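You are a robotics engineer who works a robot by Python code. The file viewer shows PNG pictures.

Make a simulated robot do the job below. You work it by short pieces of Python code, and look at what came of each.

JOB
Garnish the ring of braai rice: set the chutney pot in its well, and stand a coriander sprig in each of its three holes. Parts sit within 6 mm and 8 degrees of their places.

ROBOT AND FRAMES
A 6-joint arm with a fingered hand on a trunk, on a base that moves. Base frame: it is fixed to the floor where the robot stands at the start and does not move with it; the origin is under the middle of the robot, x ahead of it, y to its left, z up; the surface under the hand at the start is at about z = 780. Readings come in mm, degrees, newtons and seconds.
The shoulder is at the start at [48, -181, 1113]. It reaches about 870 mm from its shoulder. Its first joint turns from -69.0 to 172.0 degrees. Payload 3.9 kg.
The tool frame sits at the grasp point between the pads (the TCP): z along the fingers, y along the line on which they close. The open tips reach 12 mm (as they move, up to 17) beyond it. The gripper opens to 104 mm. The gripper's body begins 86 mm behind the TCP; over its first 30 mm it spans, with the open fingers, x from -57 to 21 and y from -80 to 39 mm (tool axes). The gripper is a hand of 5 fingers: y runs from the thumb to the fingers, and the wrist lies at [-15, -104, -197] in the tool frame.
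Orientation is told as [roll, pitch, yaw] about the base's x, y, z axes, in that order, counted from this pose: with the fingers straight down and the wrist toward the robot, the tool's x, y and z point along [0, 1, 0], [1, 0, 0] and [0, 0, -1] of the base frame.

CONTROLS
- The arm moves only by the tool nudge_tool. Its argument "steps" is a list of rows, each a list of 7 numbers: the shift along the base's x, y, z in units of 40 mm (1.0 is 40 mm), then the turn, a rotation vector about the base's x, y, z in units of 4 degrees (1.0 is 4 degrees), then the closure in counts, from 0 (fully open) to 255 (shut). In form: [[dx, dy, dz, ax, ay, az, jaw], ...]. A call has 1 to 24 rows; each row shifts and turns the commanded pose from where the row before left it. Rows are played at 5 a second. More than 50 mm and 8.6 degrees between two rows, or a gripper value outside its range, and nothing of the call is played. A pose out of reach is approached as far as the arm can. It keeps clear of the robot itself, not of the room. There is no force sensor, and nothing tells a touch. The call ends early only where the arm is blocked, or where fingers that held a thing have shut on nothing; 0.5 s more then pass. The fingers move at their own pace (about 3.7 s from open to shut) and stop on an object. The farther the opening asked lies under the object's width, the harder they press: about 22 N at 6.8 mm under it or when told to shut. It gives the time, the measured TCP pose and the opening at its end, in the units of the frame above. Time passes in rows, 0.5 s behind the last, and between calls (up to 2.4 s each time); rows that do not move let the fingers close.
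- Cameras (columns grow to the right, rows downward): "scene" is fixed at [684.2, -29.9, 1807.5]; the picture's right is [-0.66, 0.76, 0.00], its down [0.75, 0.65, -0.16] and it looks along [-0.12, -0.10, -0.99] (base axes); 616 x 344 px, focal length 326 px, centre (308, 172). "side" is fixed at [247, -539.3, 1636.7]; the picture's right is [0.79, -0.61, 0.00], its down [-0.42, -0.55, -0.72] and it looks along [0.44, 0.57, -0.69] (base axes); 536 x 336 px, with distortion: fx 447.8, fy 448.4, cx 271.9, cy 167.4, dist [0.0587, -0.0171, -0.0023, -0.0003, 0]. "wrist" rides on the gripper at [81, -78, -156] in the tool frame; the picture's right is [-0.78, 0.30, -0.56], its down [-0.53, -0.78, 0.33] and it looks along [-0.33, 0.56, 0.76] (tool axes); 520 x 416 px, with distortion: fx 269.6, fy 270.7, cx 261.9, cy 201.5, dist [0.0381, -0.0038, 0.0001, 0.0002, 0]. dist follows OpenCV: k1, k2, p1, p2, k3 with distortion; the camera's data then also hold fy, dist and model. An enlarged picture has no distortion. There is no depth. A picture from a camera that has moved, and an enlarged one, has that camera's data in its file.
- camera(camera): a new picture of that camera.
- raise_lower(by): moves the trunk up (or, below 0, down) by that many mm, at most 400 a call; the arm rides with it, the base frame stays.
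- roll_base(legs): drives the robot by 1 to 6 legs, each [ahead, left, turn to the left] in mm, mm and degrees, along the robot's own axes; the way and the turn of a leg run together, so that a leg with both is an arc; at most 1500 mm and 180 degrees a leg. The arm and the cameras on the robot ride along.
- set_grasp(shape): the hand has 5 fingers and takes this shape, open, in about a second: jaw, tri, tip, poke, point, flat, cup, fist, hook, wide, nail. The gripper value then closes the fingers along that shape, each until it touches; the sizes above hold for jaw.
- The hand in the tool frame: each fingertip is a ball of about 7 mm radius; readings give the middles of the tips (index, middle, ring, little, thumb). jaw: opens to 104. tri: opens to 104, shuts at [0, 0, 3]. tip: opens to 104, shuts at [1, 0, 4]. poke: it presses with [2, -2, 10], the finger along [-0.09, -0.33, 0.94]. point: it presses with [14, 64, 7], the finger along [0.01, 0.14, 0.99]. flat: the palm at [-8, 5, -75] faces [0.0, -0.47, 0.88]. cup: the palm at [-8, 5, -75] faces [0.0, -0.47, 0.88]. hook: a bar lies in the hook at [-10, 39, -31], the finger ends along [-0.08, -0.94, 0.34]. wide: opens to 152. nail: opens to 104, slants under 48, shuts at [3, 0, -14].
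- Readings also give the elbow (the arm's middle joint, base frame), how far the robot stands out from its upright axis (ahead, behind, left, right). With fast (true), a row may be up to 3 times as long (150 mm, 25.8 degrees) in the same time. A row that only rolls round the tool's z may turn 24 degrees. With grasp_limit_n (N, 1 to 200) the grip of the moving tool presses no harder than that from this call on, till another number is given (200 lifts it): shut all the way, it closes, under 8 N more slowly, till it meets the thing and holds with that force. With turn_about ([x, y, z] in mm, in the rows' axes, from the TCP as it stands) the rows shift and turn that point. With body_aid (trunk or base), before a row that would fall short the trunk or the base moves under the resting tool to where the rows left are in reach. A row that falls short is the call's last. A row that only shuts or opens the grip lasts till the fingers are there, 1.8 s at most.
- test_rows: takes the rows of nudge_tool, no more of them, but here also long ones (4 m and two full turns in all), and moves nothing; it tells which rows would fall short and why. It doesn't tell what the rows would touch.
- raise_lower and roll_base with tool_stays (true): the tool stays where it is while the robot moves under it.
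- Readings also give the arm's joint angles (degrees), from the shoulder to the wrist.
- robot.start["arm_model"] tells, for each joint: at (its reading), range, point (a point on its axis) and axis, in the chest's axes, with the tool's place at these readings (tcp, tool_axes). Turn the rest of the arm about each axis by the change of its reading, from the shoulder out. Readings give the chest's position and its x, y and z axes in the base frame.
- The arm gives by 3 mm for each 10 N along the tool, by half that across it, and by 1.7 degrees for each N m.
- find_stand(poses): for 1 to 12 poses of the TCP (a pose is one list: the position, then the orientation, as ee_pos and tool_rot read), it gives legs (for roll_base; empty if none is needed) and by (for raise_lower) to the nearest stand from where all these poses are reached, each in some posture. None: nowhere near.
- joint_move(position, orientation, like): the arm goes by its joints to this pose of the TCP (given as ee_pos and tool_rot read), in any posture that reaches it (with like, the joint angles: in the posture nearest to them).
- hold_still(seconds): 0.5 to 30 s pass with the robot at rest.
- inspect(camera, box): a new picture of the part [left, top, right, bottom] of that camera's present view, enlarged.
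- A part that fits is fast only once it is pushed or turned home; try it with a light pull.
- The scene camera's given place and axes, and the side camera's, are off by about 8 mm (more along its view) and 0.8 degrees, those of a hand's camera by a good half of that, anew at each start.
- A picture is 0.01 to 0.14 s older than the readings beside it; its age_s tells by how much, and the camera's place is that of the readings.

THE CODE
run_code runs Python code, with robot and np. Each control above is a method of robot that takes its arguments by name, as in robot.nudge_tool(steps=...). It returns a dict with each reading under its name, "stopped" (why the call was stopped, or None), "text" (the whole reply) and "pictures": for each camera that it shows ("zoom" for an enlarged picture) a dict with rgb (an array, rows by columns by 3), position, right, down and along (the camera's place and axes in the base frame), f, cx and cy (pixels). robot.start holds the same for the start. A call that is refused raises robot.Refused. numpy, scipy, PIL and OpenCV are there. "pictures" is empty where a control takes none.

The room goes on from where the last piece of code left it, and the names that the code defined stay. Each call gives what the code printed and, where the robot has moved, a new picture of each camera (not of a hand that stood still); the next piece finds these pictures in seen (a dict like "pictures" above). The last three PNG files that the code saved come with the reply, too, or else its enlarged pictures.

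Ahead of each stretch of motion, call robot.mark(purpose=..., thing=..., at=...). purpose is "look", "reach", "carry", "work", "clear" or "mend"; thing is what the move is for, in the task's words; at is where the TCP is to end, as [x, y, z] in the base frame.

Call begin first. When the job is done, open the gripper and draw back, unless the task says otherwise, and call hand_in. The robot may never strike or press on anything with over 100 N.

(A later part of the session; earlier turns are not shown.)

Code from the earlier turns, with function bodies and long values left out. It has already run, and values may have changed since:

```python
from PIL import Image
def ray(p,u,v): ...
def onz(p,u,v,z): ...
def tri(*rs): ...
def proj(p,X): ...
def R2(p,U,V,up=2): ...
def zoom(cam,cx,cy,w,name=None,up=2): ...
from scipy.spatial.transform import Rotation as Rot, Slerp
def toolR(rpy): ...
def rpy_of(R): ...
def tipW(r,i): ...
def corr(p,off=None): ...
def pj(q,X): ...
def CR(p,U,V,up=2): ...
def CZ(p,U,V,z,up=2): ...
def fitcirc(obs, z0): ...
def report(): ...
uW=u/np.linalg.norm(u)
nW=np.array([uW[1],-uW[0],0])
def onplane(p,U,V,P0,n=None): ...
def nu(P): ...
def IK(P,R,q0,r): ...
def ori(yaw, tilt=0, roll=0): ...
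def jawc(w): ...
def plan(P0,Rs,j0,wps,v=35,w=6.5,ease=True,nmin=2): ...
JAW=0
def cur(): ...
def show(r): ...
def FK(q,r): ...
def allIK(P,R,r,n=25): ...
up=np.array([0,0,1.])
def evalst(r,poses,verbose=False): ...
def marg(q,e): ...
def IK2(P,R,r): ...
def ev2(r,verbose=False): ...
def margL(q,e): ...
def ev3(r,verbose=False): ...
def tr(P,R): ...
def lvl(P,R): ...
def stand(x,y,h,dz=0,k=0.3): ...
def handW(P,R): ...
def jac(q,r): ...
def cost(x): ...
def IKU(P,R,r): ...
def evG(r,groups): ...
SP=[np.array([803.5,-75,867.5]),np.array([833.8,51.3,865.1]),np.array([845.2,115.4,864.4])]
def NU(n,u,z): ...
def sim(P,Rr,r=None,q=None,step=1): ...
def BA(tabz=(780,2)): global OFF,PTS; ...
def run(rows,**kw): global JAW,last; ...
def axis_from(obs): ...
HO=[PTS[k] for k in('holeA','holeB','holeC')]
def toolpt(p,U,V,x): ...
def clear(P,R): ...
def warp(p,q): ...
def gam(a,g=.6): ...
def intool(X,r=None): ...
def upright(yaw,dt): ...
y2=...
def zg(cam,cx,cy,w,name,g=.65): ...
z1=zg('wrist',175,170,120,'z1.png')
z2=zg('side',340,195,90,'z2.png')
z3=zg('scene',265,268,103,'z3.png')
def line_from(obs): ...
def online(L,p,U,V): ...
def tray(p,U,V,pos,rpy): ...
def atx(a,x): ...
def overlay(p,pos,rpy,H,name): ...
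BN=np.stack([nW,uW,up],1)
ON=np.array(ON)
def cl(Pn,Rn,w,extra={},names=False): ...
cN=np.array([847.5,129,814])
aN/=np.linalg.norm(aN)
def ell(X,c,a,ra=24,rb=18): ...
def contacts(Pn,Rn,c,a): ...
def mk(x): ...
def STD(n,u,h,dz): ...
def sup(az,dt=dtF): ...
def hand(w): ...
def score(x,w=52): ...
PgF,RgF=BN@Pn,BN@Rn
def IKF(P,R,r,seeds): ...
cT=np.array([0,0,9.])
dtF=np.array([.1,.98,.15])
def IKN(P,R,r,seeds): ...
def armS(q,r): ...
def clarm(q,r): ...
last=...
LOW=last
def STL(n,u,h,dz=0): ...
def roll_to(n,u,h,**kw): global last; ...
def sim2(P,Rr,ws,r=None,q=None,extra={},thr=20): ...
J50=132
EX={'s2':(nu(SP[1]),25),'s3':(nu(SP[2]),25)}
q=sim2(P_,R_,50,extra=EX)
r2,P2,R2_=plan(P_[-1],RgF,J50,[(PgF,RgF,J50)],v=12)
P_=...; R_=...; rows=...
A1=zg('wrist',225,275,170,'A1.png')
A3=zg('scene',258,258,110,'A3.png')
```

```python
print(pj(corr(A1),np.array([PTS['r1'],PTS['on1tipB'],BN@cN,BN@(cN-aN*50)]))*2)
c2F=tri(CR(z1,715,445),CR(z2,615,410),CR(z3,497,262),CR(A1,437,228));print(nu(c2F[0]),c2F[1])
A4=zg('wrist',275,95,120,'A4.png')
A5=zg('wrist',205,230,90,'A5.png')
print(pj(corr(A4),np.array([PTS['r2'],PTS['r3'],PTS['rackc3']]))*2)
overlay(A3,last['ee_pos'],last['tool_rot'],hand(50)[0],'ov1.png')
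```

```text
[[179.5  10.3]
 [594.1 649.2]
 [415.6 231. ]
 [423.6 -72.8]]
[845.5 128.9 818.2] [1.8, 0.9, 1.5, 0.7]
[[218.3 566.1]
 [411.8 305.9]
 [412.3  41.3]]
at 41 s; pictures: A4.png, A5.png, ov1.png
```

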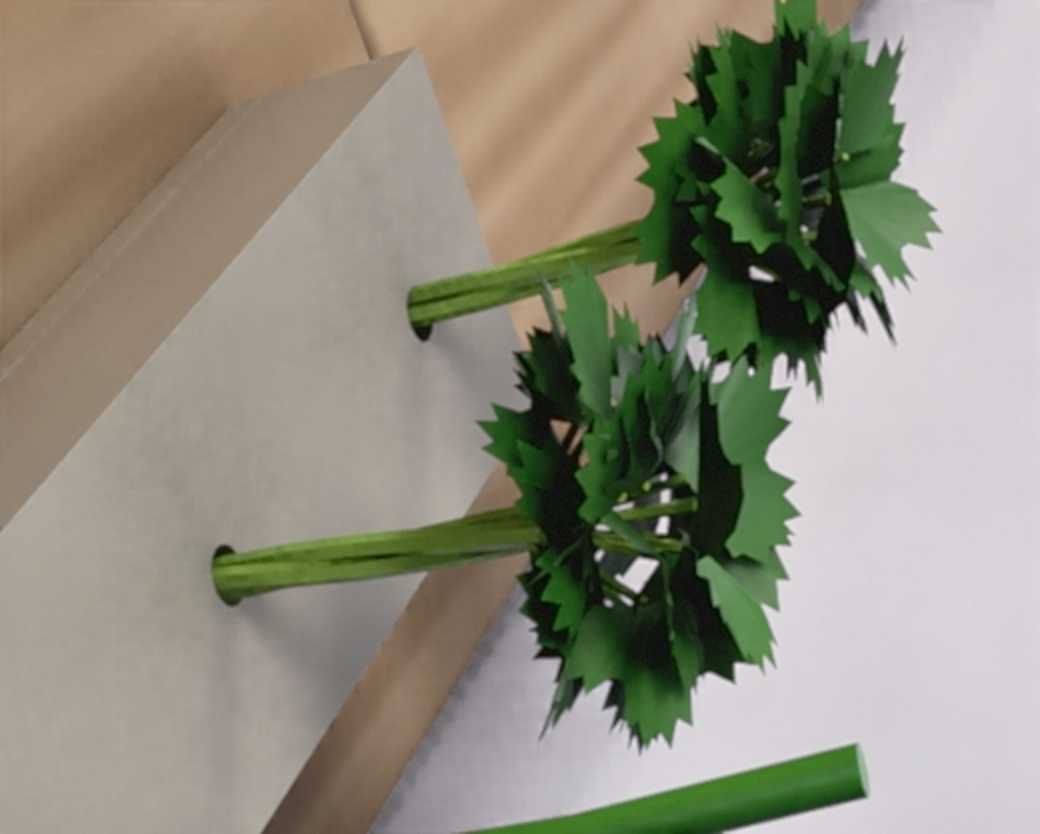

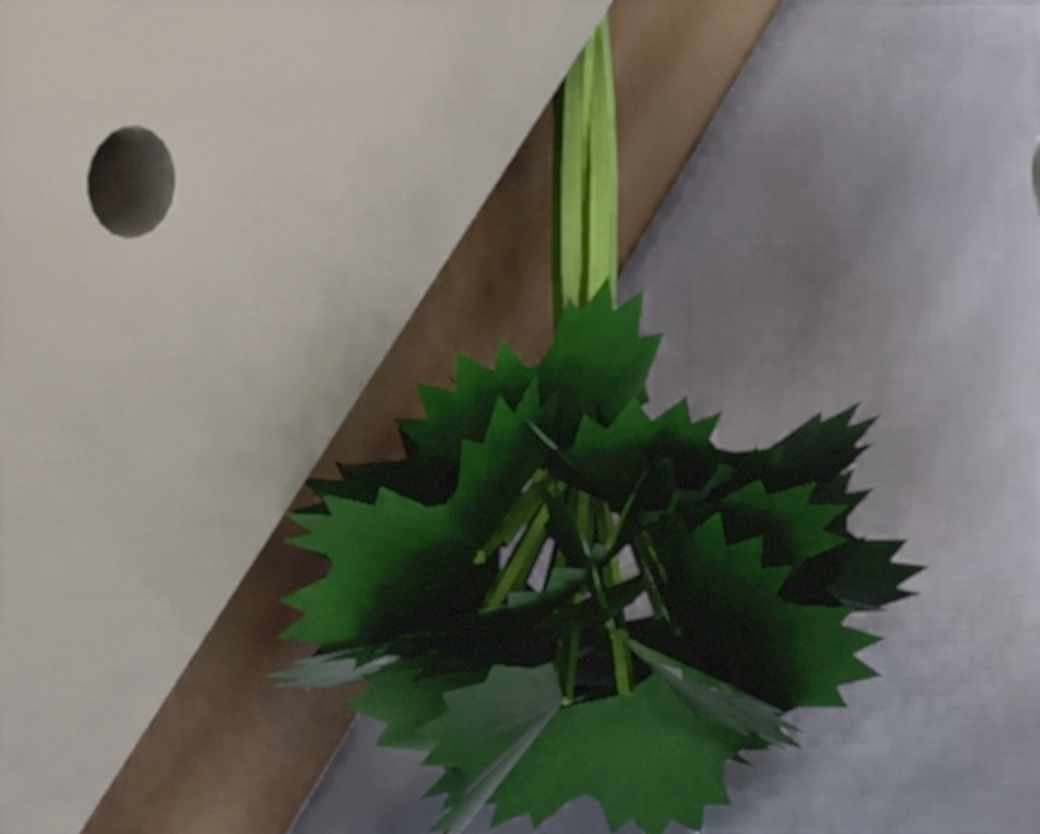

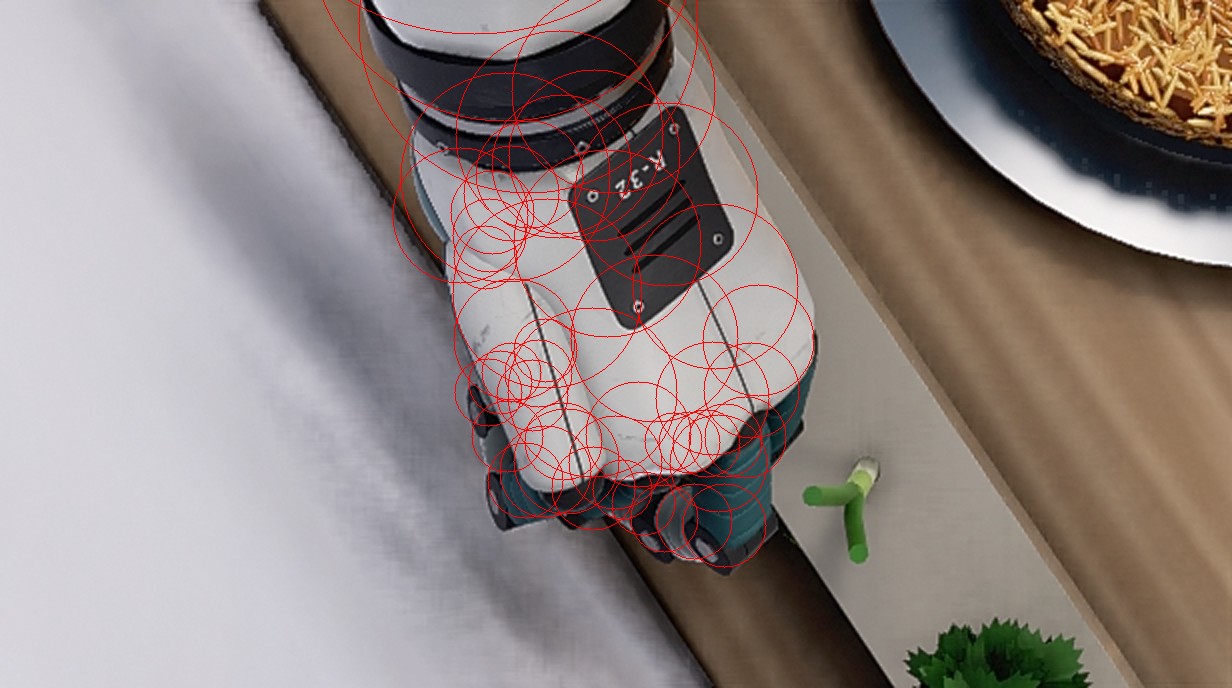

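```python
Pt=PgF+NU(-.5,-1,1)
rows,P_,R_=plan(*cur(),JAW,[(Pt,RgF,JAW)],v=13)
run(rows);print(Pt,nu(last['ee_pos']))
B1=zg('wrist',245,250,140,'B1.png')
B3=zg('scene',258,258,110,'B3.png')
B2=zg('side',335,200,100,'B2.png')
```

```text
{'stopped': None, 'clock': 42.4, 'ee_pos': [848.3, -77.6, 823.2], 'tool_rot': [-31.0, 1.5, 81.0], 'opening': 49.9, 'fingertips': [[8.3, 32.3, 4.1], [-8.9, 32.4, 4.2], [-24.2, -6.7, -55.7], [-35.7, -7.7, -62.3], [0.1, -33.1, 2.4]], 'joint angles': [22.7, 111.1, 0.0, 87.6, 122.6, -43.7, -62.6], 'elbow': [439.1, -260.8, 1015.2], 'chest position': [94.1, 87.8, 914.2], 'robot x, y, heading': [26.9, 42.3, 36.9]}
[848.4 -78.3 822.7] [842.1 128.5 823.2]
at 42 s; pictures: scene, wrist, side, B1.png, B3.png, B2.png
```

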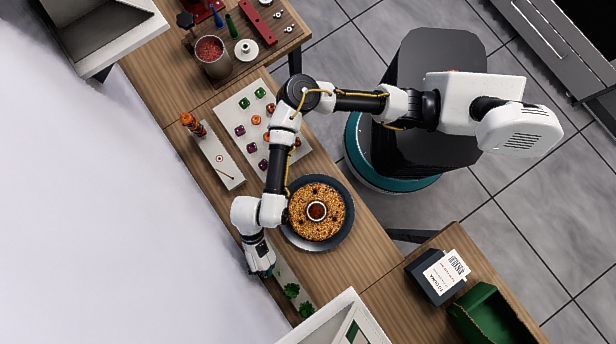

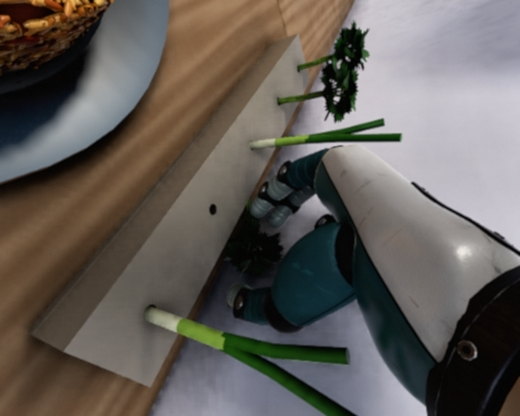

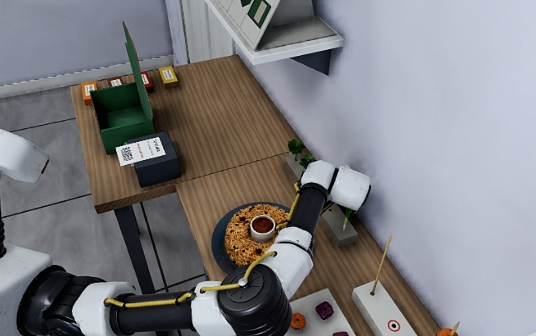

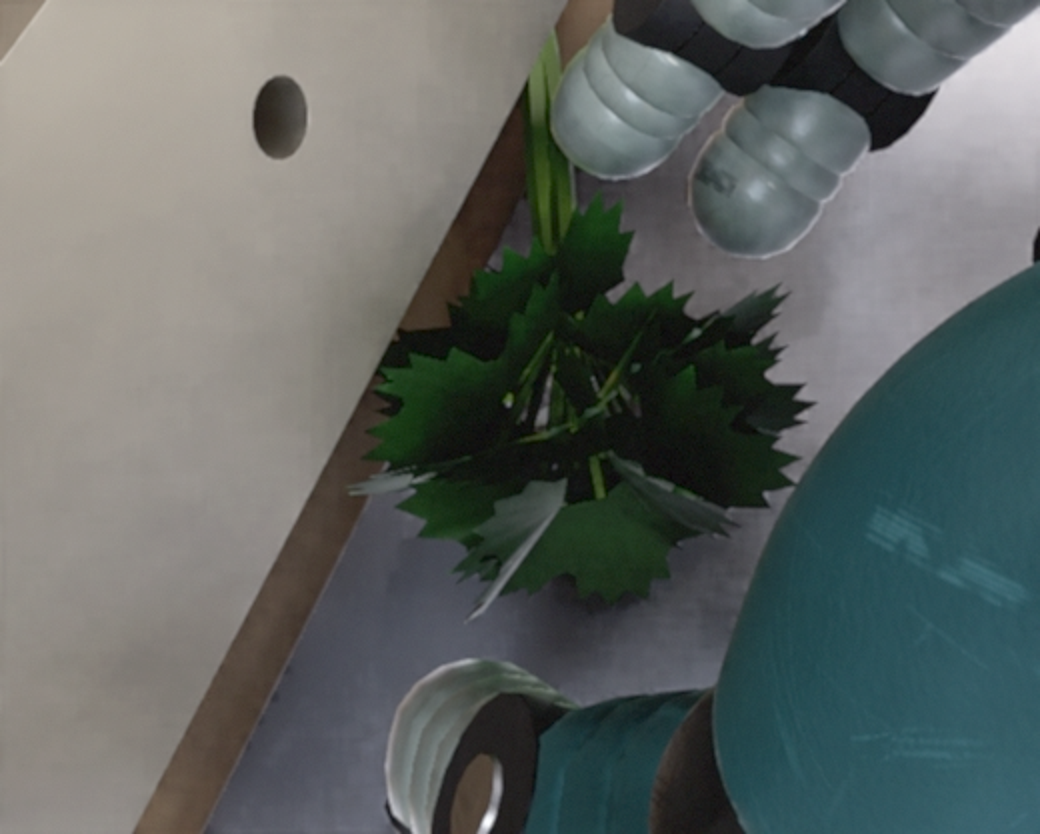

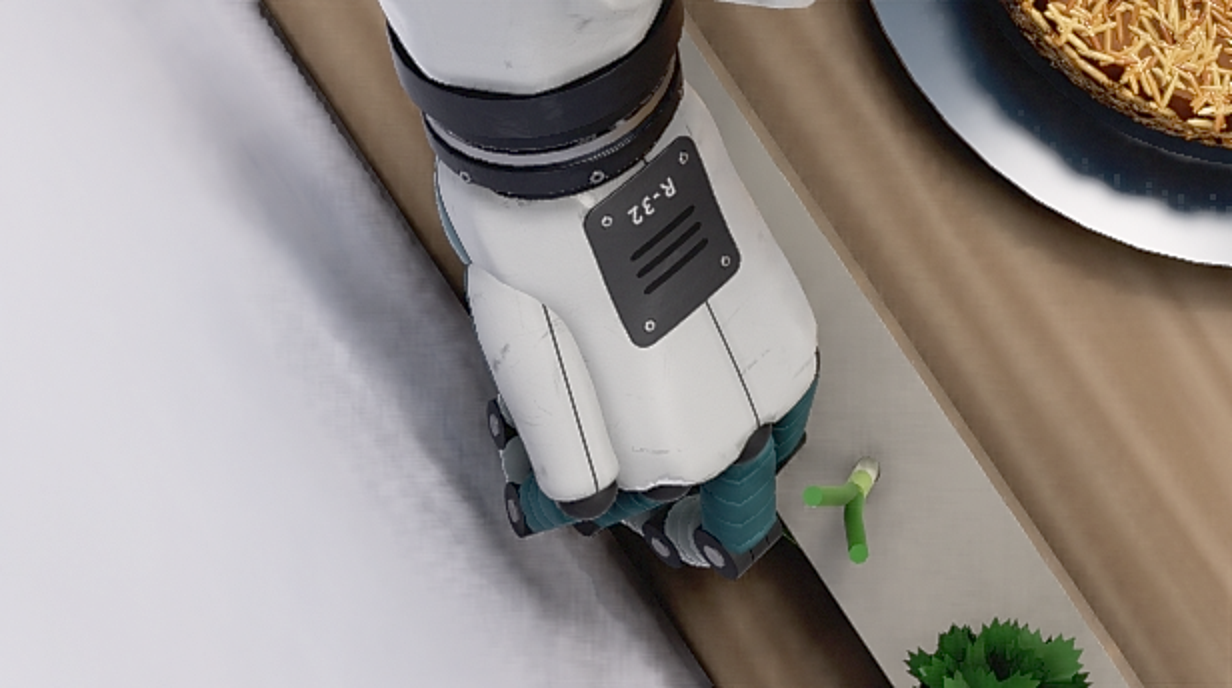

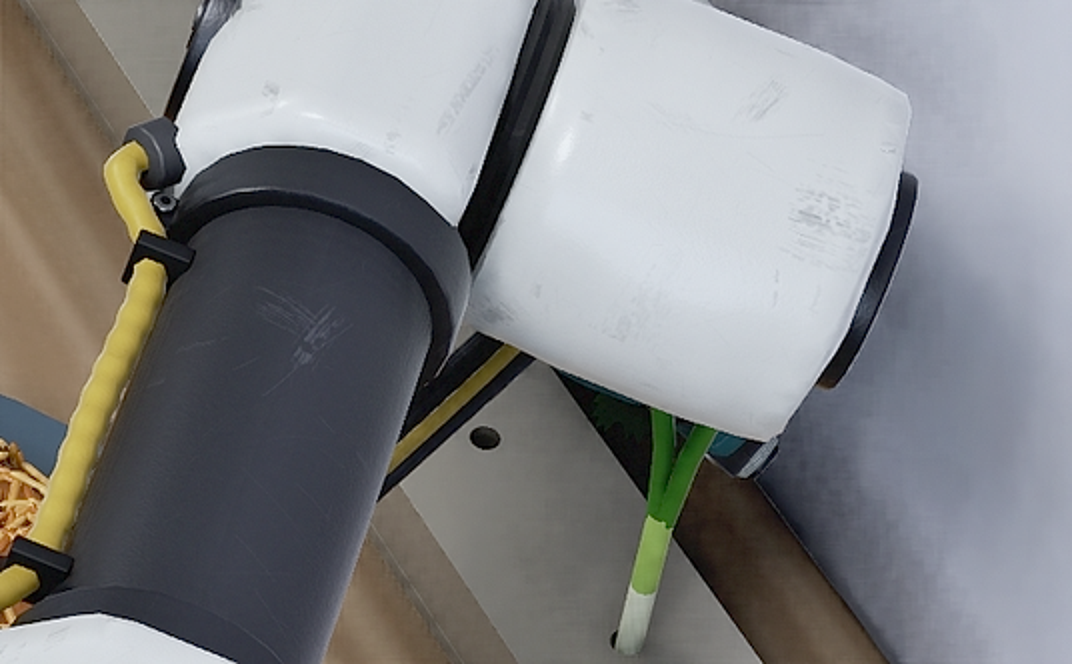

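```python
B4=zg('wrist',325,75,110,'B4.png')
run([[0,0,0,0,0,0,255]]*3,grasp_limit_n=8)
C1=zg('wrist',245,250,140,'C1.png')
C3=zg('scene',258,258,110,'C3.png')
```

```text
{'stopped': None, 'clock': 44.7, 'ee_pos': [849.6, -74.8, 823.9], 'tool_rot': [-31.0, 1.5, 81.1], 'opening': 26.9, 'fingertips': [[9.2, 18.6, 3.3], [-8.9, 23.4, 4.1], [-25.1, -7.2, -63.3], [-36.9, -7.4, -68.3], [0.7, -20.5, 3.1]], 'joint angles': [22.5, 111.3, 0.0, 87.5, 122.9, -43.6, -62.7], 'elbow': [441.6, -257.4, 1019.9], 'chest position': [93.7, 88.4, 914.2], 'robot x, y, heading': [26.9, 42.4, 36.9]}
at 45 s; pictures: scene, wrist, side, B4.png, C1.png, C3.png
```

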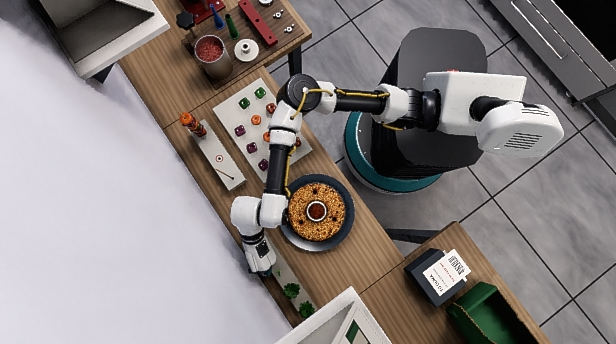

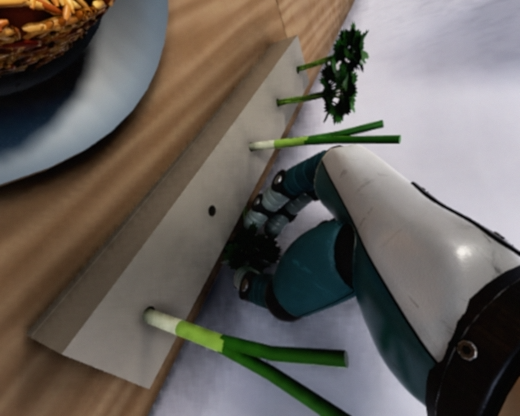

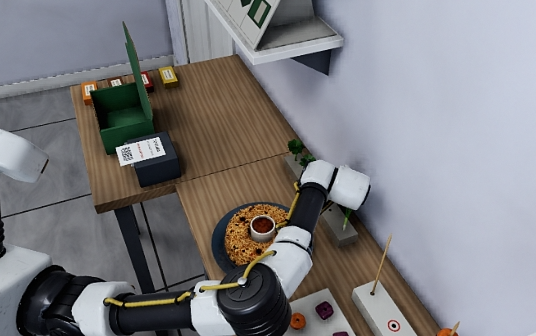

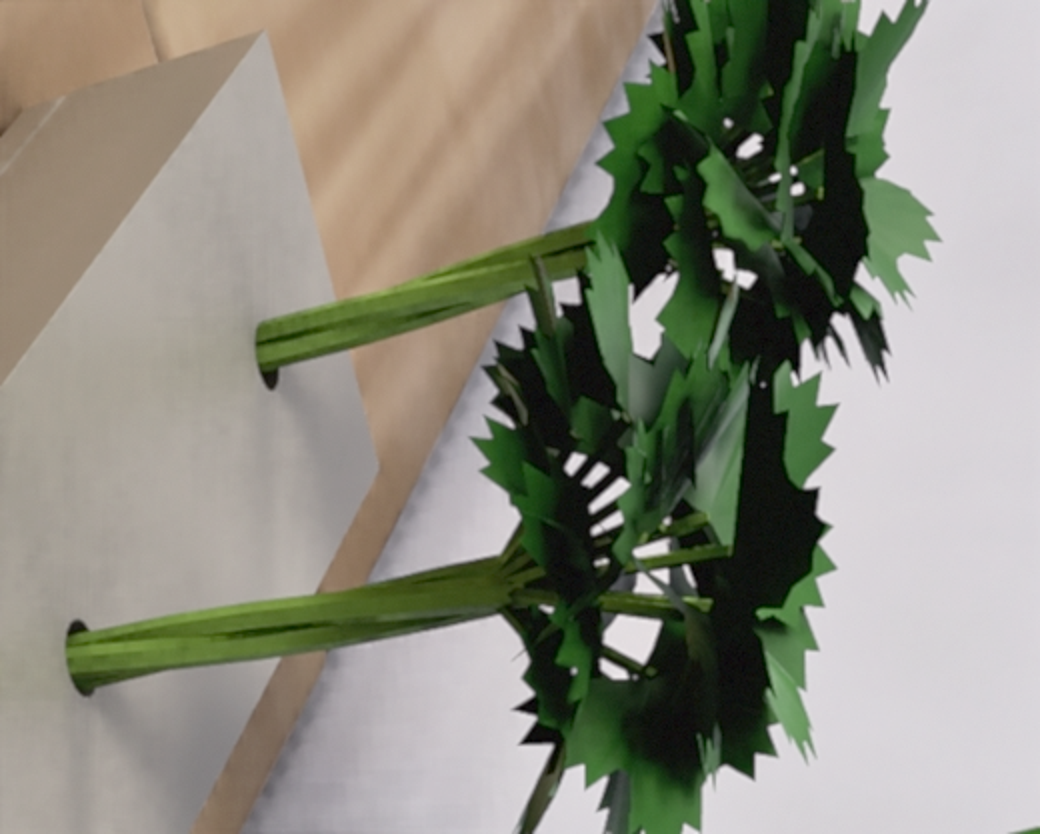

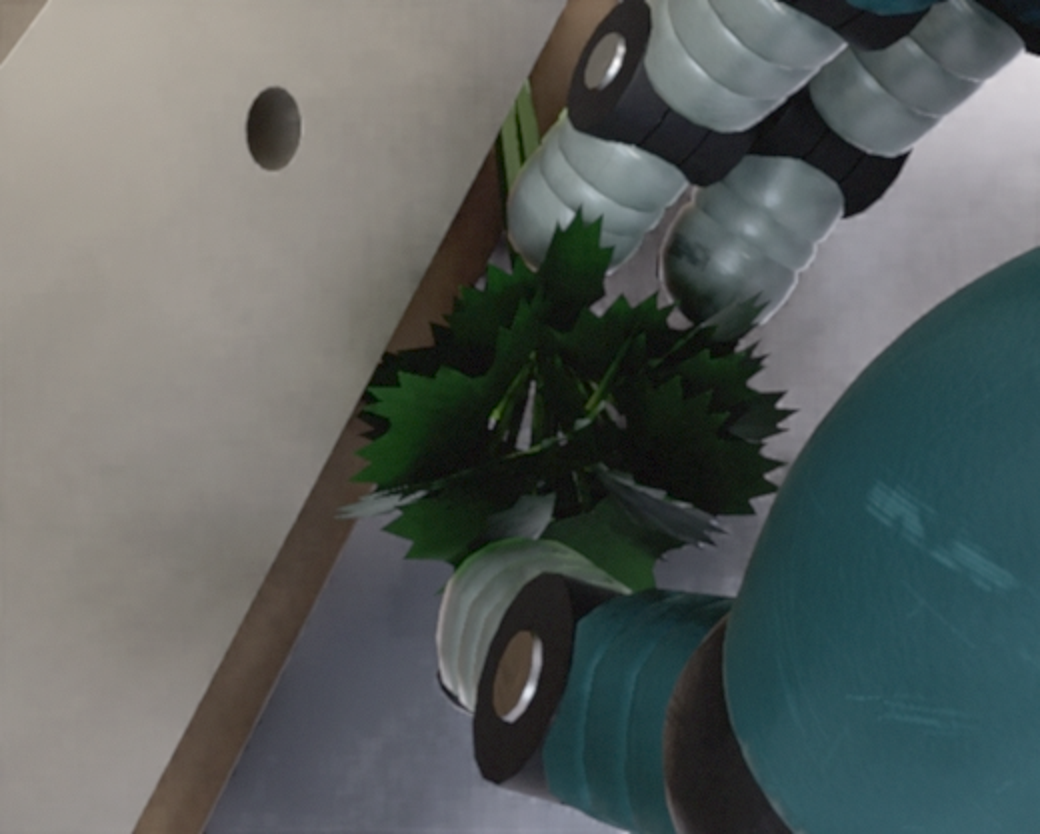

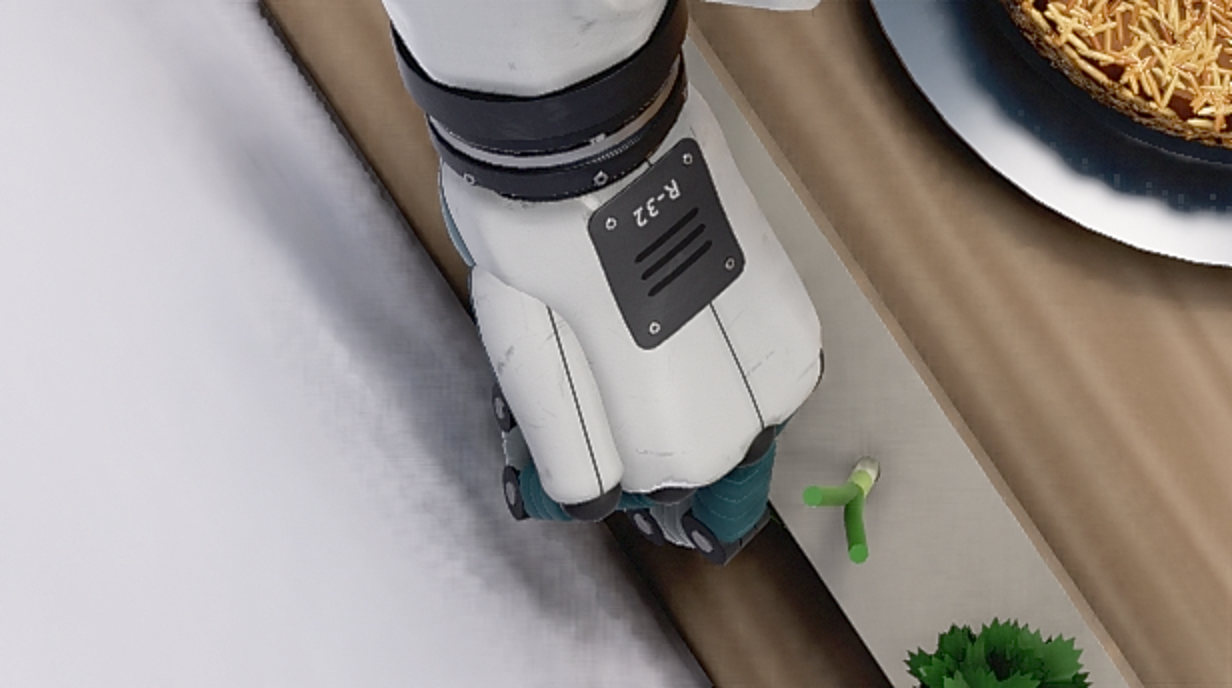

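```python
rows,P_,R_=plan(*cur(),255,[(cur()[0]+NU(-.5,-3,32),cur()[1],255)],v=8)
run(rows)
D1=zg('wrist',245,250,140,'D1.png')
D3=zg('scene',258,265,110,'D3.png')
D2=zg('wrist',255,205,120,'D2.png')
```

```text
{'stopped': None, 'clock': 46.4, 'ee_pos': [848.4, -79.6, 854.2], 'tool_rot': [-30.9, 1.4, 81.0], 'opening': 21.9, 'fingertips': [[9.3, 16.3, 4.8], [-10.2, 18.9, 3.3], [-24.7, -5.1, -64.9], [-36.4, -5.5, -71.5], [0.1, -19.7, 3.3]], 'joint angles': [21.9, 116.4, 0.0, 84.0, 130.7, -45.4, -66.5], 'elbow': [436.7, -247.9, 1043.7], 'chest position': [93.9, 88.0, 914.2], 'robot x, y, heading': [26.9, 42.3, 36.9]}
at 46 s; pictures: scene, wrist, side, D1.png, D3.png, D2.png
```

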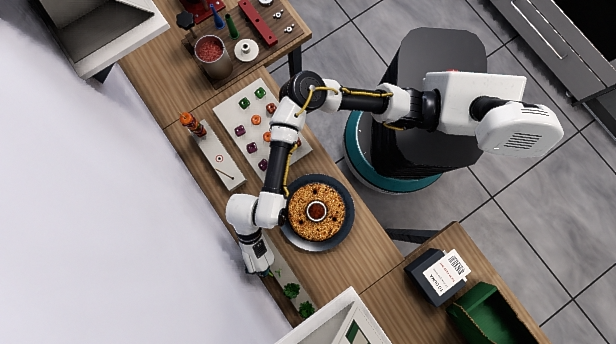

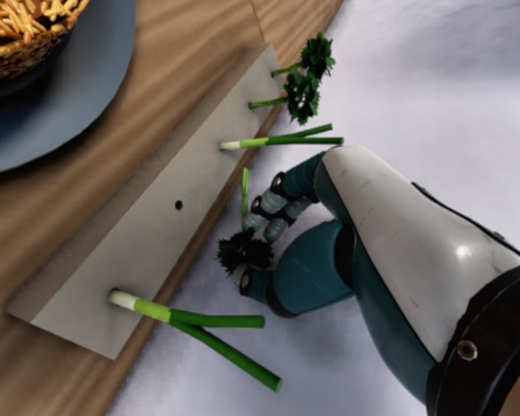

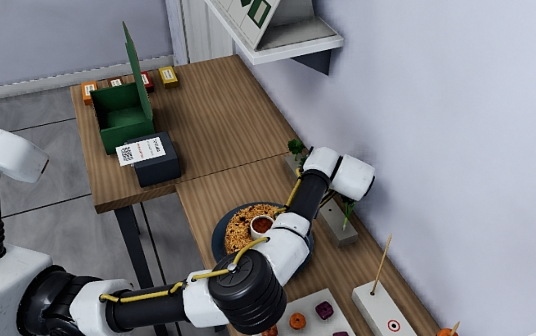

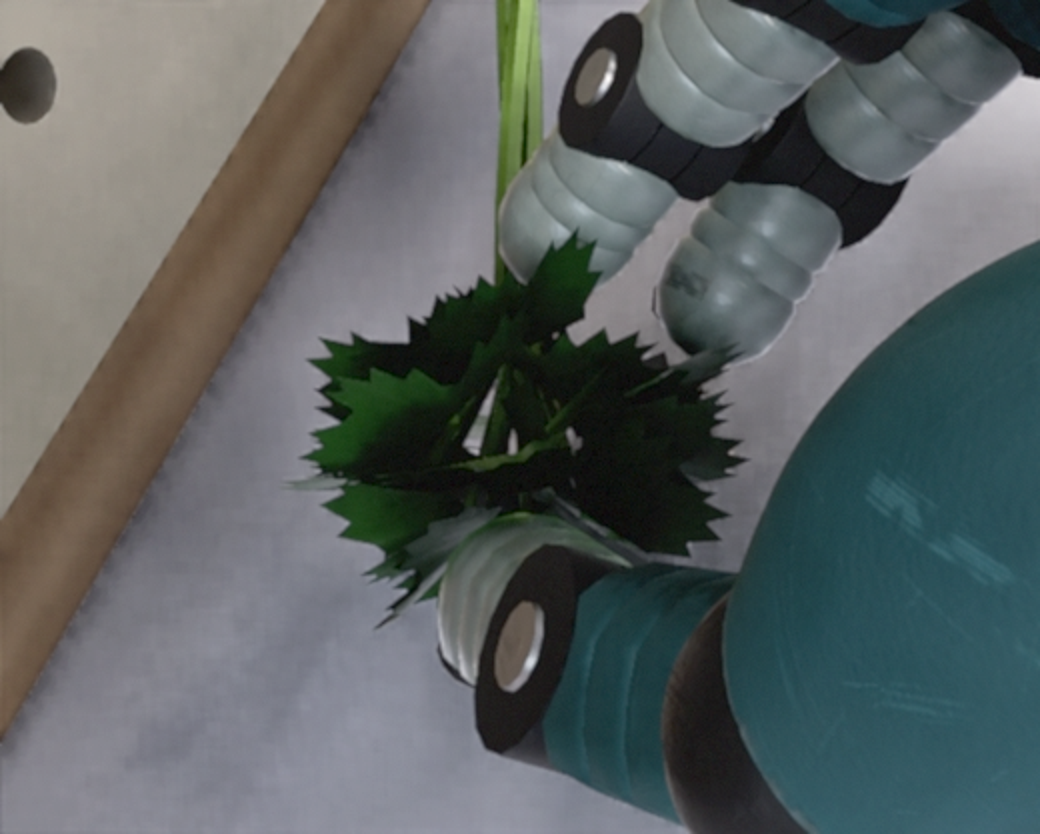

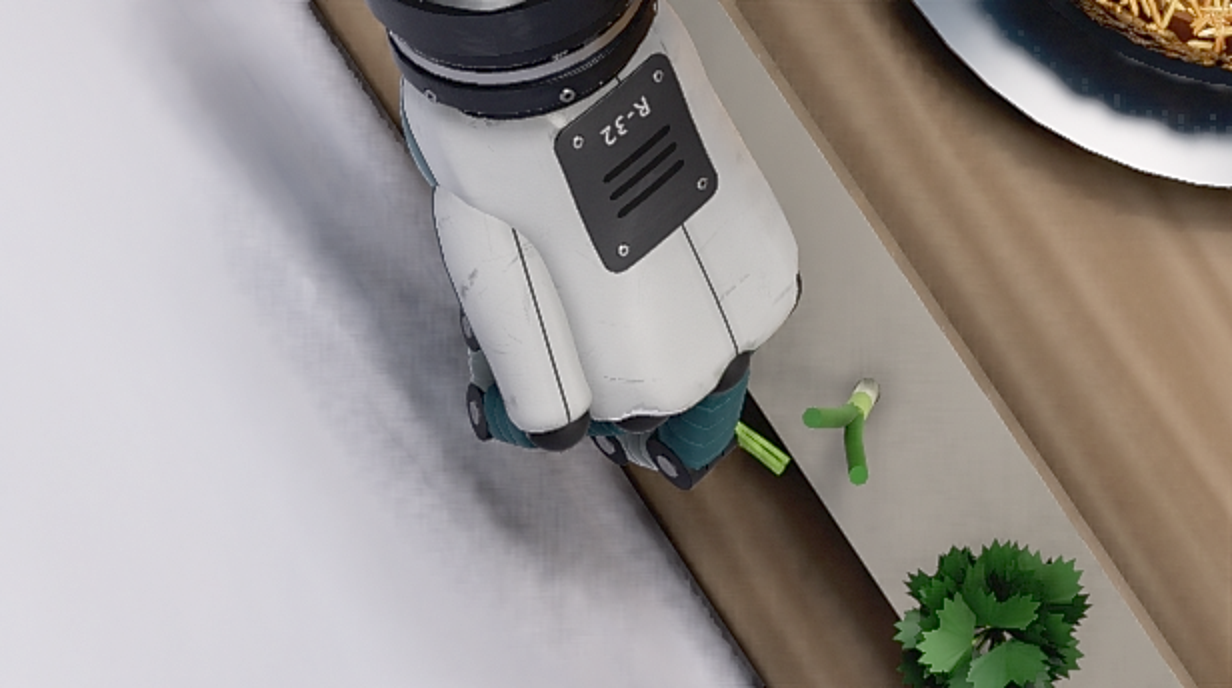

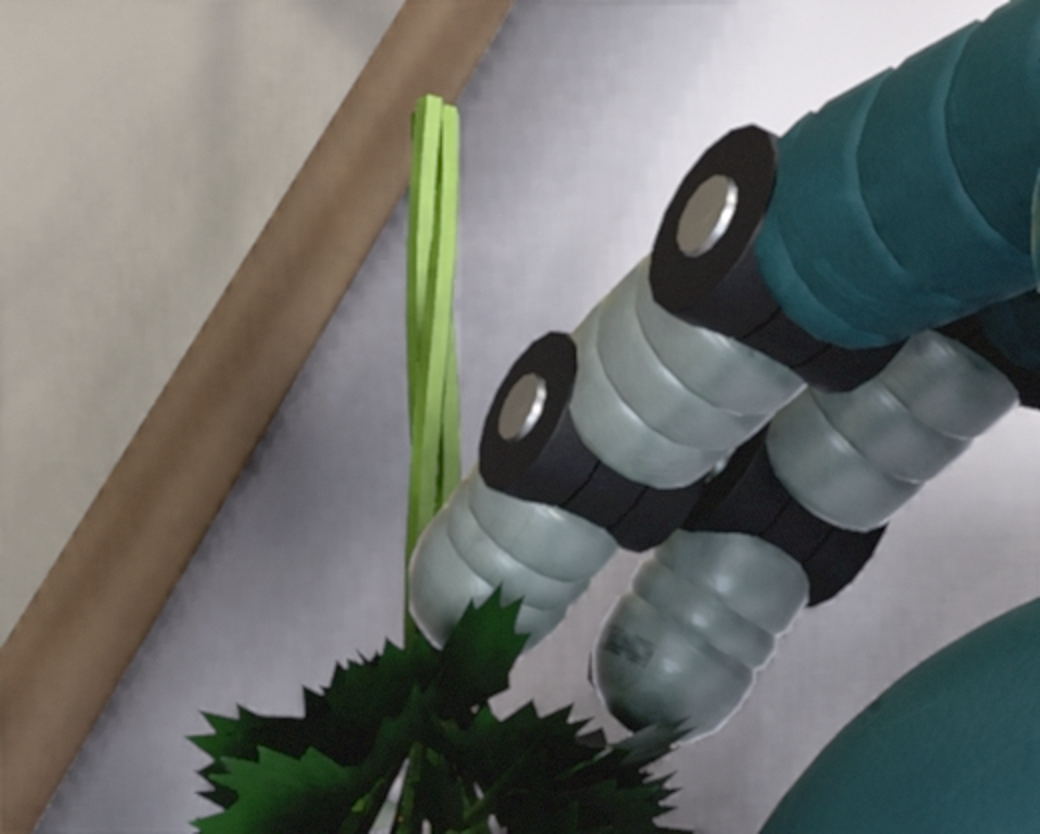

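```python
tp=tri(CR(D2,436,102),CR(D3,784,466));print('tip',nu(tp[0]),tp[1],intool(tp[0]))
LD=line_from([(D2,(435,110),(432,500)),(D3,(782,464),(742,433))]);print(nu(LD[1]).round(2).tolist(),(cur()[1].T@LD[1]).round(2).tolist())
o,d=CR(D1,518,450)
for L_ in (76,79,82):
    b=(o-tp[0])@d;disc=b*b-((o-tp[0])@(o-tp[0])-L_**2);X=o+d*(-b-np.sqrt(disc));print(L_,intool(X),nu(X))
print('before',intool(BN@np.array([846.5,129,816]),{'ee_pos':[849.6,-74.8,823.9],'tool_rot':[-31,1.5,81.1]}))
# sprig profile from the side-on view of sprig 2
for a in [(80,657),(505,585),(655,555),(830,530),(600,240),(680,834),(730,551)]: print(a,nu(onplane(B4,*a,SP[1])))
print(fitcirc([(y2,[(432,300),(697,300),(565,196),(565,401)])],857))
```

```text
tip [824.  192.2 823.7] [0.1, 0.1] [25.9 67.8 18.1]
sv [1.28, 0.6]
[0.25, -0.92, 0.3] [-0.29, -0.94, -0.15]
76 [ 0.6 -3.6 11.7] [848.5 123.2 844. ]
79 [ 3.9 -6.8  4.2] [842.  119.5 848.7]
82 [ 6.6 -9.4 -1.8] [836.9 116.6 852.6]
before [ 1.  -2.6  8.7]
(80, 657) [795.4 250.9 814.3]
(505, 585) [796.2 250.5 854.4]
(655, 555) [796.1 250.5 867. ]
(830, 530) [796.7 250.3 880.8]
(600, 240) [774.2 260.7 864.7]
(680, 834) [816.4 241.1 867.3]
(730, 551) [796.8 250.2 873. ]
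(array([622.6, -38.8,  27.8, 857. ]), np.float64(0.18443830508123327))
at 46 s; pictures: none, as the robot has not moved
```

```python
tipT=intool(tp[0]);cT=np.array([2,-3,11.5]);dtF=(tipT-cT)/np.linalg.norm(tipT-cT)
for i in (0,1,2):
    print(i,[(az,IKN(HO[i]+10*up-sup(az,dtF)@tipT,sup(az,dtF),last,[[10,130,0,125,50,-51,-49]]),IKN(HO[i]-20*up-sup(az,dtF)@tipT,sup(az,dtF),last,[[10,130,0,125,50,-51,-49]])[0]) for az in (-60,-45,-35,-25,-15,0,15)])
Pc,Rc=cur()
rows,P_,R_=plan(Pc,Rc,255,[(NU(834,121,900),Rc,255,26),(NU(828,120,945),Rc,255,26),(NU(790,120,958),Rc,255,26),(NU(760,122,958),Rc,255,26)])
sim2(P_,R_,22,extra=EX);print([round(np.linalg.norm(ON-nu(p+R@tipT),axis=1).min()) for p,R in zip(P_,R_)]);print(robot.test_rows(steps=rows)['text'])
```

```text
0 [(-60, (-48.1, [27, 147, 0, 141, 97, -86, -12]), -40.8), (-45, (-38.2, [32, 147, 0, 144, 93, -81, -22]), -41.6), (-35, (-50.5, [35, 147, 0, 144, 93, -77, -31]), -60.2), (-25, (-67.7, [40, 147, 0, 144, 95, -73, -42]), -80.7), (-15, (-83.4, [49, 134, 0, 144, 93, -79, -55]), -97.7), (0, (-95.0, [74, 92, 0, 144, 89, -115, -75]), -111.8), (15, (-106.5, [82, 95, 0, 144, 99, -110, -85]), -126.2)]
1 [(-60, (-61.7, [15, 147, 0, 125, 92, -81, -19]), -55.0), (-45, (-33.9, [19, 147, 0, 132, 86, -76, -24]), -26.8), (-35, (-13.1, [23, 147, 0, 136, 83, -73, -28]), 2.5), (-25, (3.2, [29, 135, 0, 141, 74, -78, -36]), 1.2), (-15, (-13.3, [38, 116, 0, 144, 67, -89, -50]), -21.9), (0, (-29.2, [57, 77, 0, 144, 56, -115, -82]), -38.8), (15, (-65.7, [63, 75, 0, 144, 63, -114, -91]), -75.1)]
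2 [(-60, (-128.5, [22, 147, 0, 139, 90, -79, -10]), -121.4), (-45, (-102.4, [26, 147, 0, 144, 83, -74, -16]), -95.9), (-35, (-86.3, [27, 147, 0, 144, 81, -70, -23]), -81.8), (-25, (-74.2, [30, 147, 0, 144, 81, -66, -31]), -73.3), (-15, (-68.2, [33, 147, 0, 144, 82, -61, -40]), -72.4), (0, (-71.4, [40, 147, 0, 144, 89, -53, -57]), -83.3), (15, (-79.6, [53, 125, 0, 144, 92, -65, -80]), -93.9)]
[843. 127. 854.] [ 20 117  82 134 -45 -69] 0.0 0.29 {'wall': (3.9, 'lit2'), 'on1': (11.5, 'th2h'), 'on2': (14.9, 'mid2h')}
[840. 125. 866.] [ 21 118  82 134 -46 -69] 0.0 0.31 {'wall': (6.3, 'lit2'), 'on1': (15.4, 'th2h'), 'on2': (15.5, 'idx2h')}
[836. 122. 889.] [ 22 120  81 136 -49 -69] 0.0 0.35 {'wall': (10.7, 'lit2'), 'on2': (16.3, 'idx2')}
[832. 121. 913.] [ 22 123  78 141 -51 -71] 0.0 0.42 {'wall': (14.1, 'lit2')}
[830. 120. 938.] [ 21 127  75 146 -53 -73] 0.0 0.5 {'wall': (16.7, 'lit2')}
[819. 120. 951.] [ 24 127  77 144 -54 -70] 0.0 0.51 {}
[793. 120. 958.] [ 33 123  86 134 -55 -61] 0.0 0.44 {}
[770. 121. 958.] [ 41 118  94 124 -58 -53] 0.0 0.37 {}
[760. 122. 958.] [ 44 116  96 120 -60 -49] 0.0 0.34 {}
[26, 24, 20, 16, 14, 11, 29, 50, 59]
every row is in reach
fingertips at the last pose, as now bent (base frame): [[763.0, -48.0, 950.0], [778.0, -48.0, 960.0], [754.0, -66.0, 1027.0], [761.0, -68.0, 1038.0], [765.0, -84.0, 956.0]]
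at 46 s; pictures: scene, wrist, side
```

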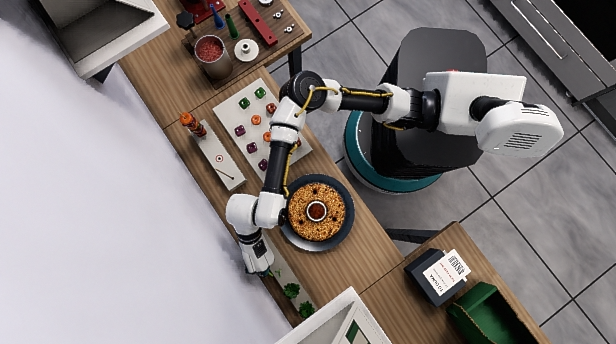

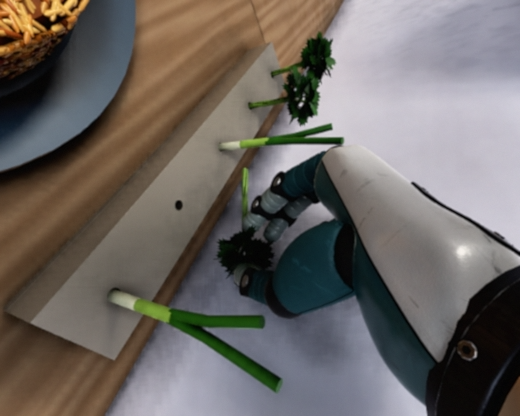

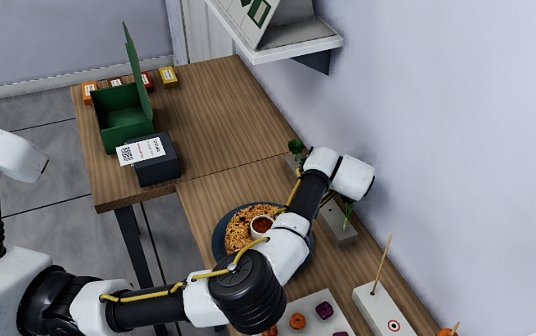

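```python
rowsUp=rows
run(rowsUp[:2],grasp_limit_n=4)
E1=zg('wrist',245,250,140,'E1.png')
def cmp(p,q,name='cmp.png'):
    A=gam(p['rgb'])[...,1];B=gam(q['rgb'])[...,1];Image.fromarray(np.stack([A,B,B],-1)).resize((A.shape[1]*2,A.shape[0]*2),Image.BICUBIC).save(name)
cmp(D1,E1)
```

```text
{'stopped': None, 'clock': 47.3, 'ee_pos': [839.0, -83.4, 888.7], 'tool_rot': [-31.1, 1.6, 81.1], 'opening': 22.2, 'fingertips': [[9.1, 17.2, 5.7], [-9.1, 19.4, 3.1], [-24.9, -4.9, -63.9], [-37.5, -5.8, -70.1], [0.5, -20.5, 2.0]], 'joint angles': [24.5, 118.9, 0.0, 82.8, 132.9, -49.0, -66.6], 'elbow': [426.1, -244.3, 1058.4], 'chest position': [94.0, 88.0, 914.2], 'robot x, y, heading': [26.9, 42.3, 36.9]}
at 47 s; pictures: scene, wrist, side, E1.png, cmp.png
```

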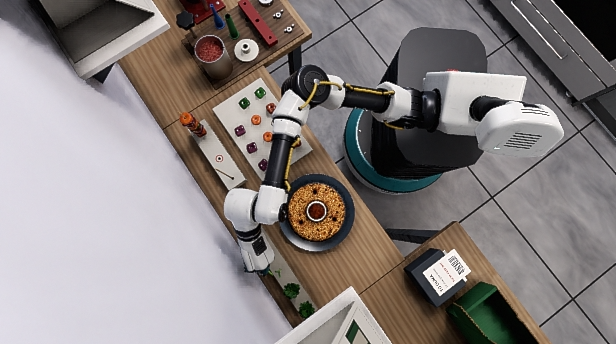

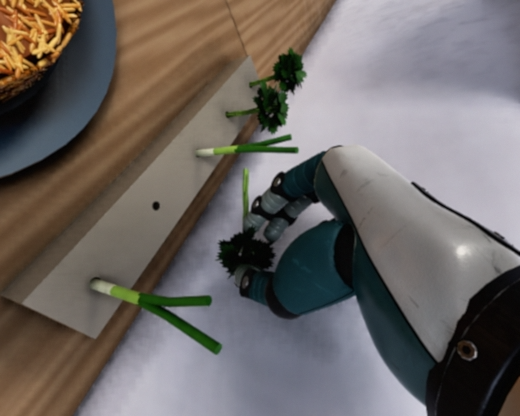

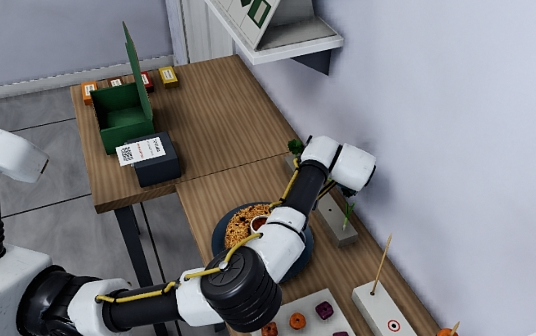

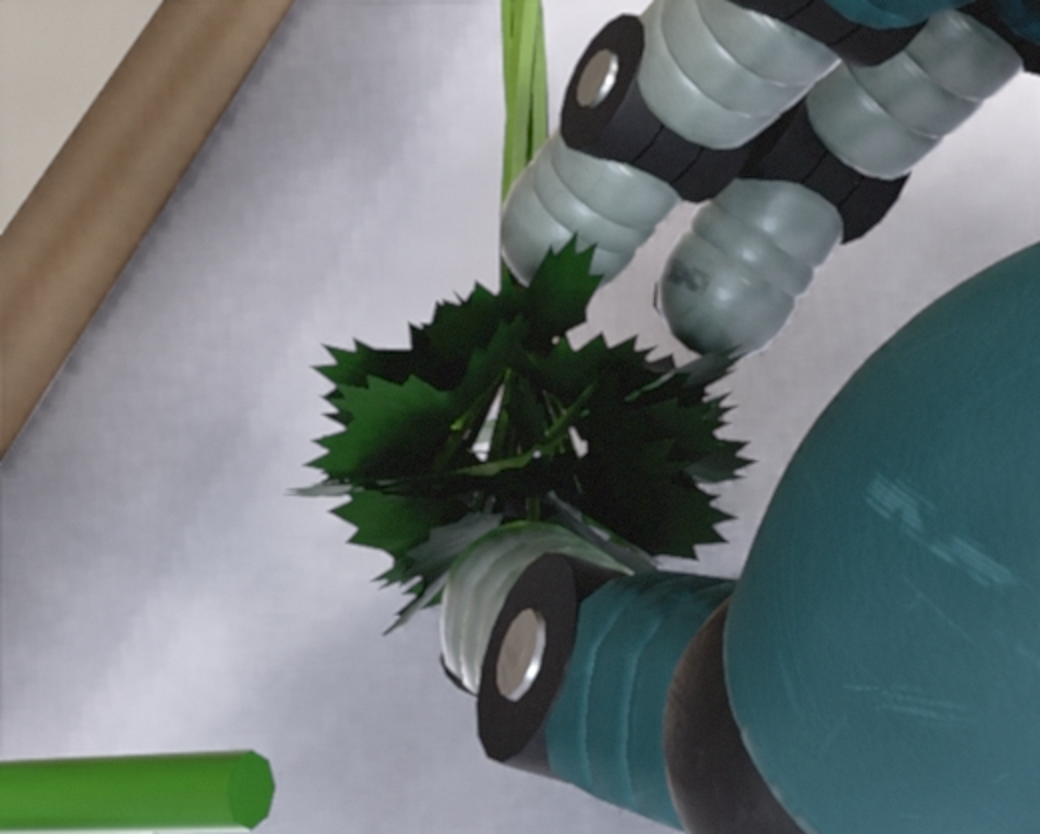

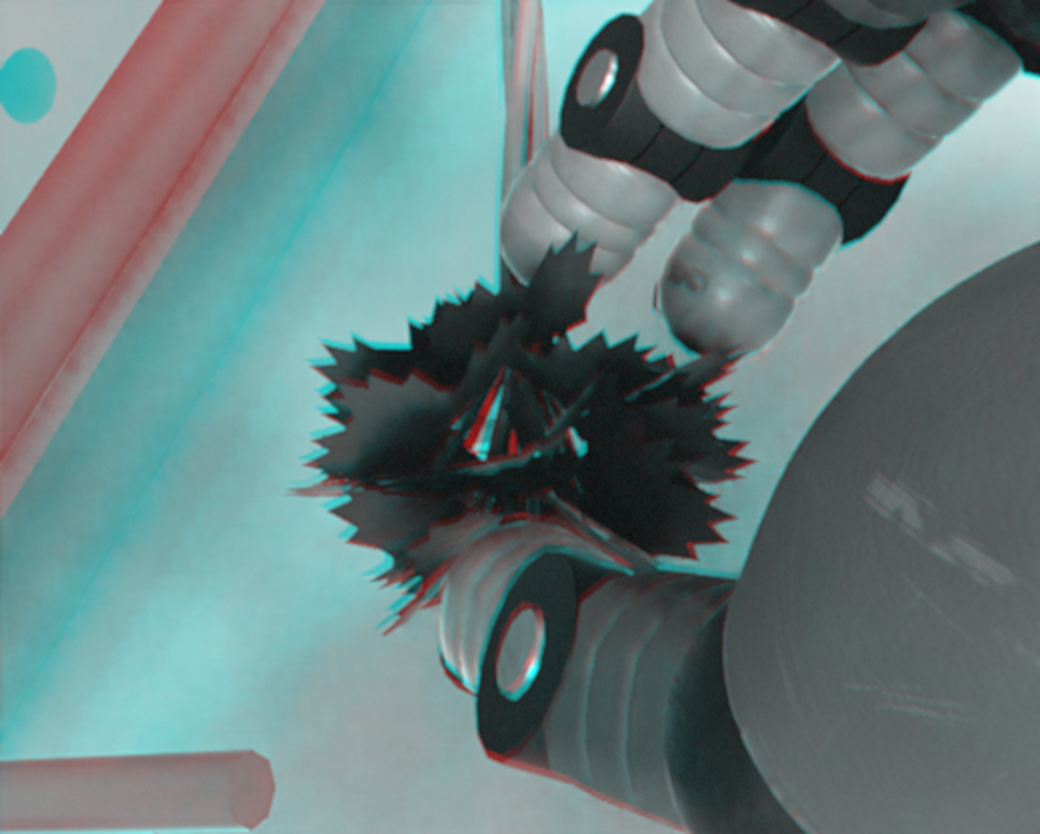

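```python
Pc,Rc=cur();Rsup=sup(0,dtF)
def mid(Ra,Rb,t): return Slerp([0,1],Rot.from_matrix([Ra,Rb]))(t).as_matrix()
rows,P_,R_=plan(Pc,Rc,255,[(NU(832,118,946),Rc,255,24),(NU(785,116,962),Rc,255,24),(NU(752,118,962),mid(Rc,Rsup,.25),255),(NU(735,122,948),Rsup,255)],w=7)
q=sim2(P_,R_,22,extra=EX);print([(round(np.linalg.norm(ON-nu(p+R@tipT),axis=1).min()),round((p+R@tipT)[2])) for p,R in zip(P_,R_)]);print(len(rows),robot.test_rows(steps=rows)['text'])
for a in [(-110,48,33),(-120,48,35),(-135,48,33),(-120,48,31)]:
    r=STL(*a);print(a,nu(FK(q,r)[0]),[(az,IKN(HO[0]+10*up-sup(az,dtF)@tipT,sup(az,dtF),r,[[10,130,0,125,50,-51,-49]])[0],IKN(HO[0]-20*up-sup(az,dtF)@tipT,sup(az,dtF),r,[[10,130,0,125,50,-51,-49]])[0]) for az in (-45,-30,-15,0)])
for az in (-40,-25,-10): R=sup(az,dtF);print(az,cl(nu(HO[0]-20*up-R@tipT),BN.T@R,23,names=True),cl(nu(HO[0]-20*up-R@tipT),BN.T@R,42,names=True))
```

```text
[834. 121. 889.] [ 23 119  82 135 -49 -68] 0.0 0.34 {'wall': (12.3, 'lit2'), 'on2': (16.7, 'idx2')}
[835. 120. 904.] [ 22 122  79 139 -50 -70] 0.0 0.39 {'wall': (12.2, 'lit2')}
[834. 119. 930.] [ 21 126  75 145 -52 -73] 0.0 0.48 {'wall': (13.0, 'lit2')}
[832. 118. 947.] [ 20 128  73 148 -54 -75] 0.0 0.53 {'wall': (15.0, 'lit2')}
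[812. 117. 957.] [ 27 126  79 141 -55 -68] 0.0 0.5 {}
[786. 116. 962.] [ 36 122  88 131 -57 -59] 0.0 0.43 {}
[772. 116. 962.] [ 40 120  94 123 -59 -57] 0.0 0.4 {}
[760. 117. 962.] [ 43 119 100 116 -61 -56] 0.0 0.38 {}
[753. 118. 962.] [ 44 118 104 111 -62 -57] 0.0 0.37 {}
[749. 119. 962.] [ 45 118 107 107 -64 -59] 0.0 0.37 {}
[746. 119. 961.] [ 45 118 110 103 -65 -60] 0.0 0.36 {}
[743. 120. 960.] [ 46 116 113  98 -67 -62] 0.0 0.35 {}
[741. 120. 959.] [ 47 115 117  93 -69 -64] 0.0 0.33 {}
[739. 121. 958.] [ 47 112 120  87 -72 -66] 0.0 0.3 {}
[737. 121. 956.] [ 48 109 123  82 -76 -69] 0.0 0.27 {}
[736. 122. 954.] [ 50 104 125  75 -82 -73] 0.0 0.22 {}
[735. 122. 952.] [ 51  98 128  68 -88 -79] 0.0 0.16 {}
[735. 122. 949.] [ 55  87 130  59 -98 -88] 0.0 0.08 {}
[735. 122. 948.] [  60   76  130   52 -108  -96] 0.2 0.0 {}
[(19, 858), (18, 873), (18, 899), (16, 916), (15, 926), (36, 931), (48, 925), (59, 919), (66, 913), (69, 907), (72, 902), (74, 897), (76, 892), (78, 887), (80, 883), (81, 880), (82, 877), (79, 875), (76, 874)]
18 every row is in reach
fingertips at the last pose, as now bent (base frame): [[746.0, -63.0, 929.0], [749.0, -45.0, 932.0], [688.0, -23.0, 966.0], [685.0, -11.0, 971.0], [747.0, -66.0, 967.0]]
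(-110, 48, 33) [618.9  71.1 948.7] [(-45, -15.9, 0.6), (-30, 8.8, 6.9), (-15, 3.6, 0.8), (0, -39.0, -46.9)]
(-120, 48, 35) [607.7  96.5 948.7] [(-45, 5.0, 8.4), (-30, 10.0, 8.2), (-15, -12.3, -19.5), (0, -51.1, -59.7)]
(-135, 48, 33) [593.9  71.1 948.7] [(-45, -11.6, 2.2), (-30, 13.4, 11.6), (-15, 8.2, 4.1), (0, -36.9, -45.2)]
(-120, 48, 31) [609.3  45.7 948.7] [(-45, -29.5, -22.5), (-30, 8.0, 9.5), (-15, 5.8, 4.2), (0, -25.5, -33.2)]
-40 {'ring': (6.6, 'mid2'), 'pot': (-0.4, 'mid1')} {'ring': (0.5, 'mid2'), 'pot': (-3.1, 'mid1')}
-25 {'ring': (6.6, 'mid2'), 'pot': (6.7, 'mid1')} {'ring': (0.5, 'mid2'), 'pot': (3.9, 'mid0h')}
-10 {'ring': (6.6, 'mid2'), 'pot': (13.7, 'mid0h')} {'ring': (0.5, 'mid2'), 'pot': (9.4, 'mid0')}
at 47 s; pictures: scene, wrist, side
```

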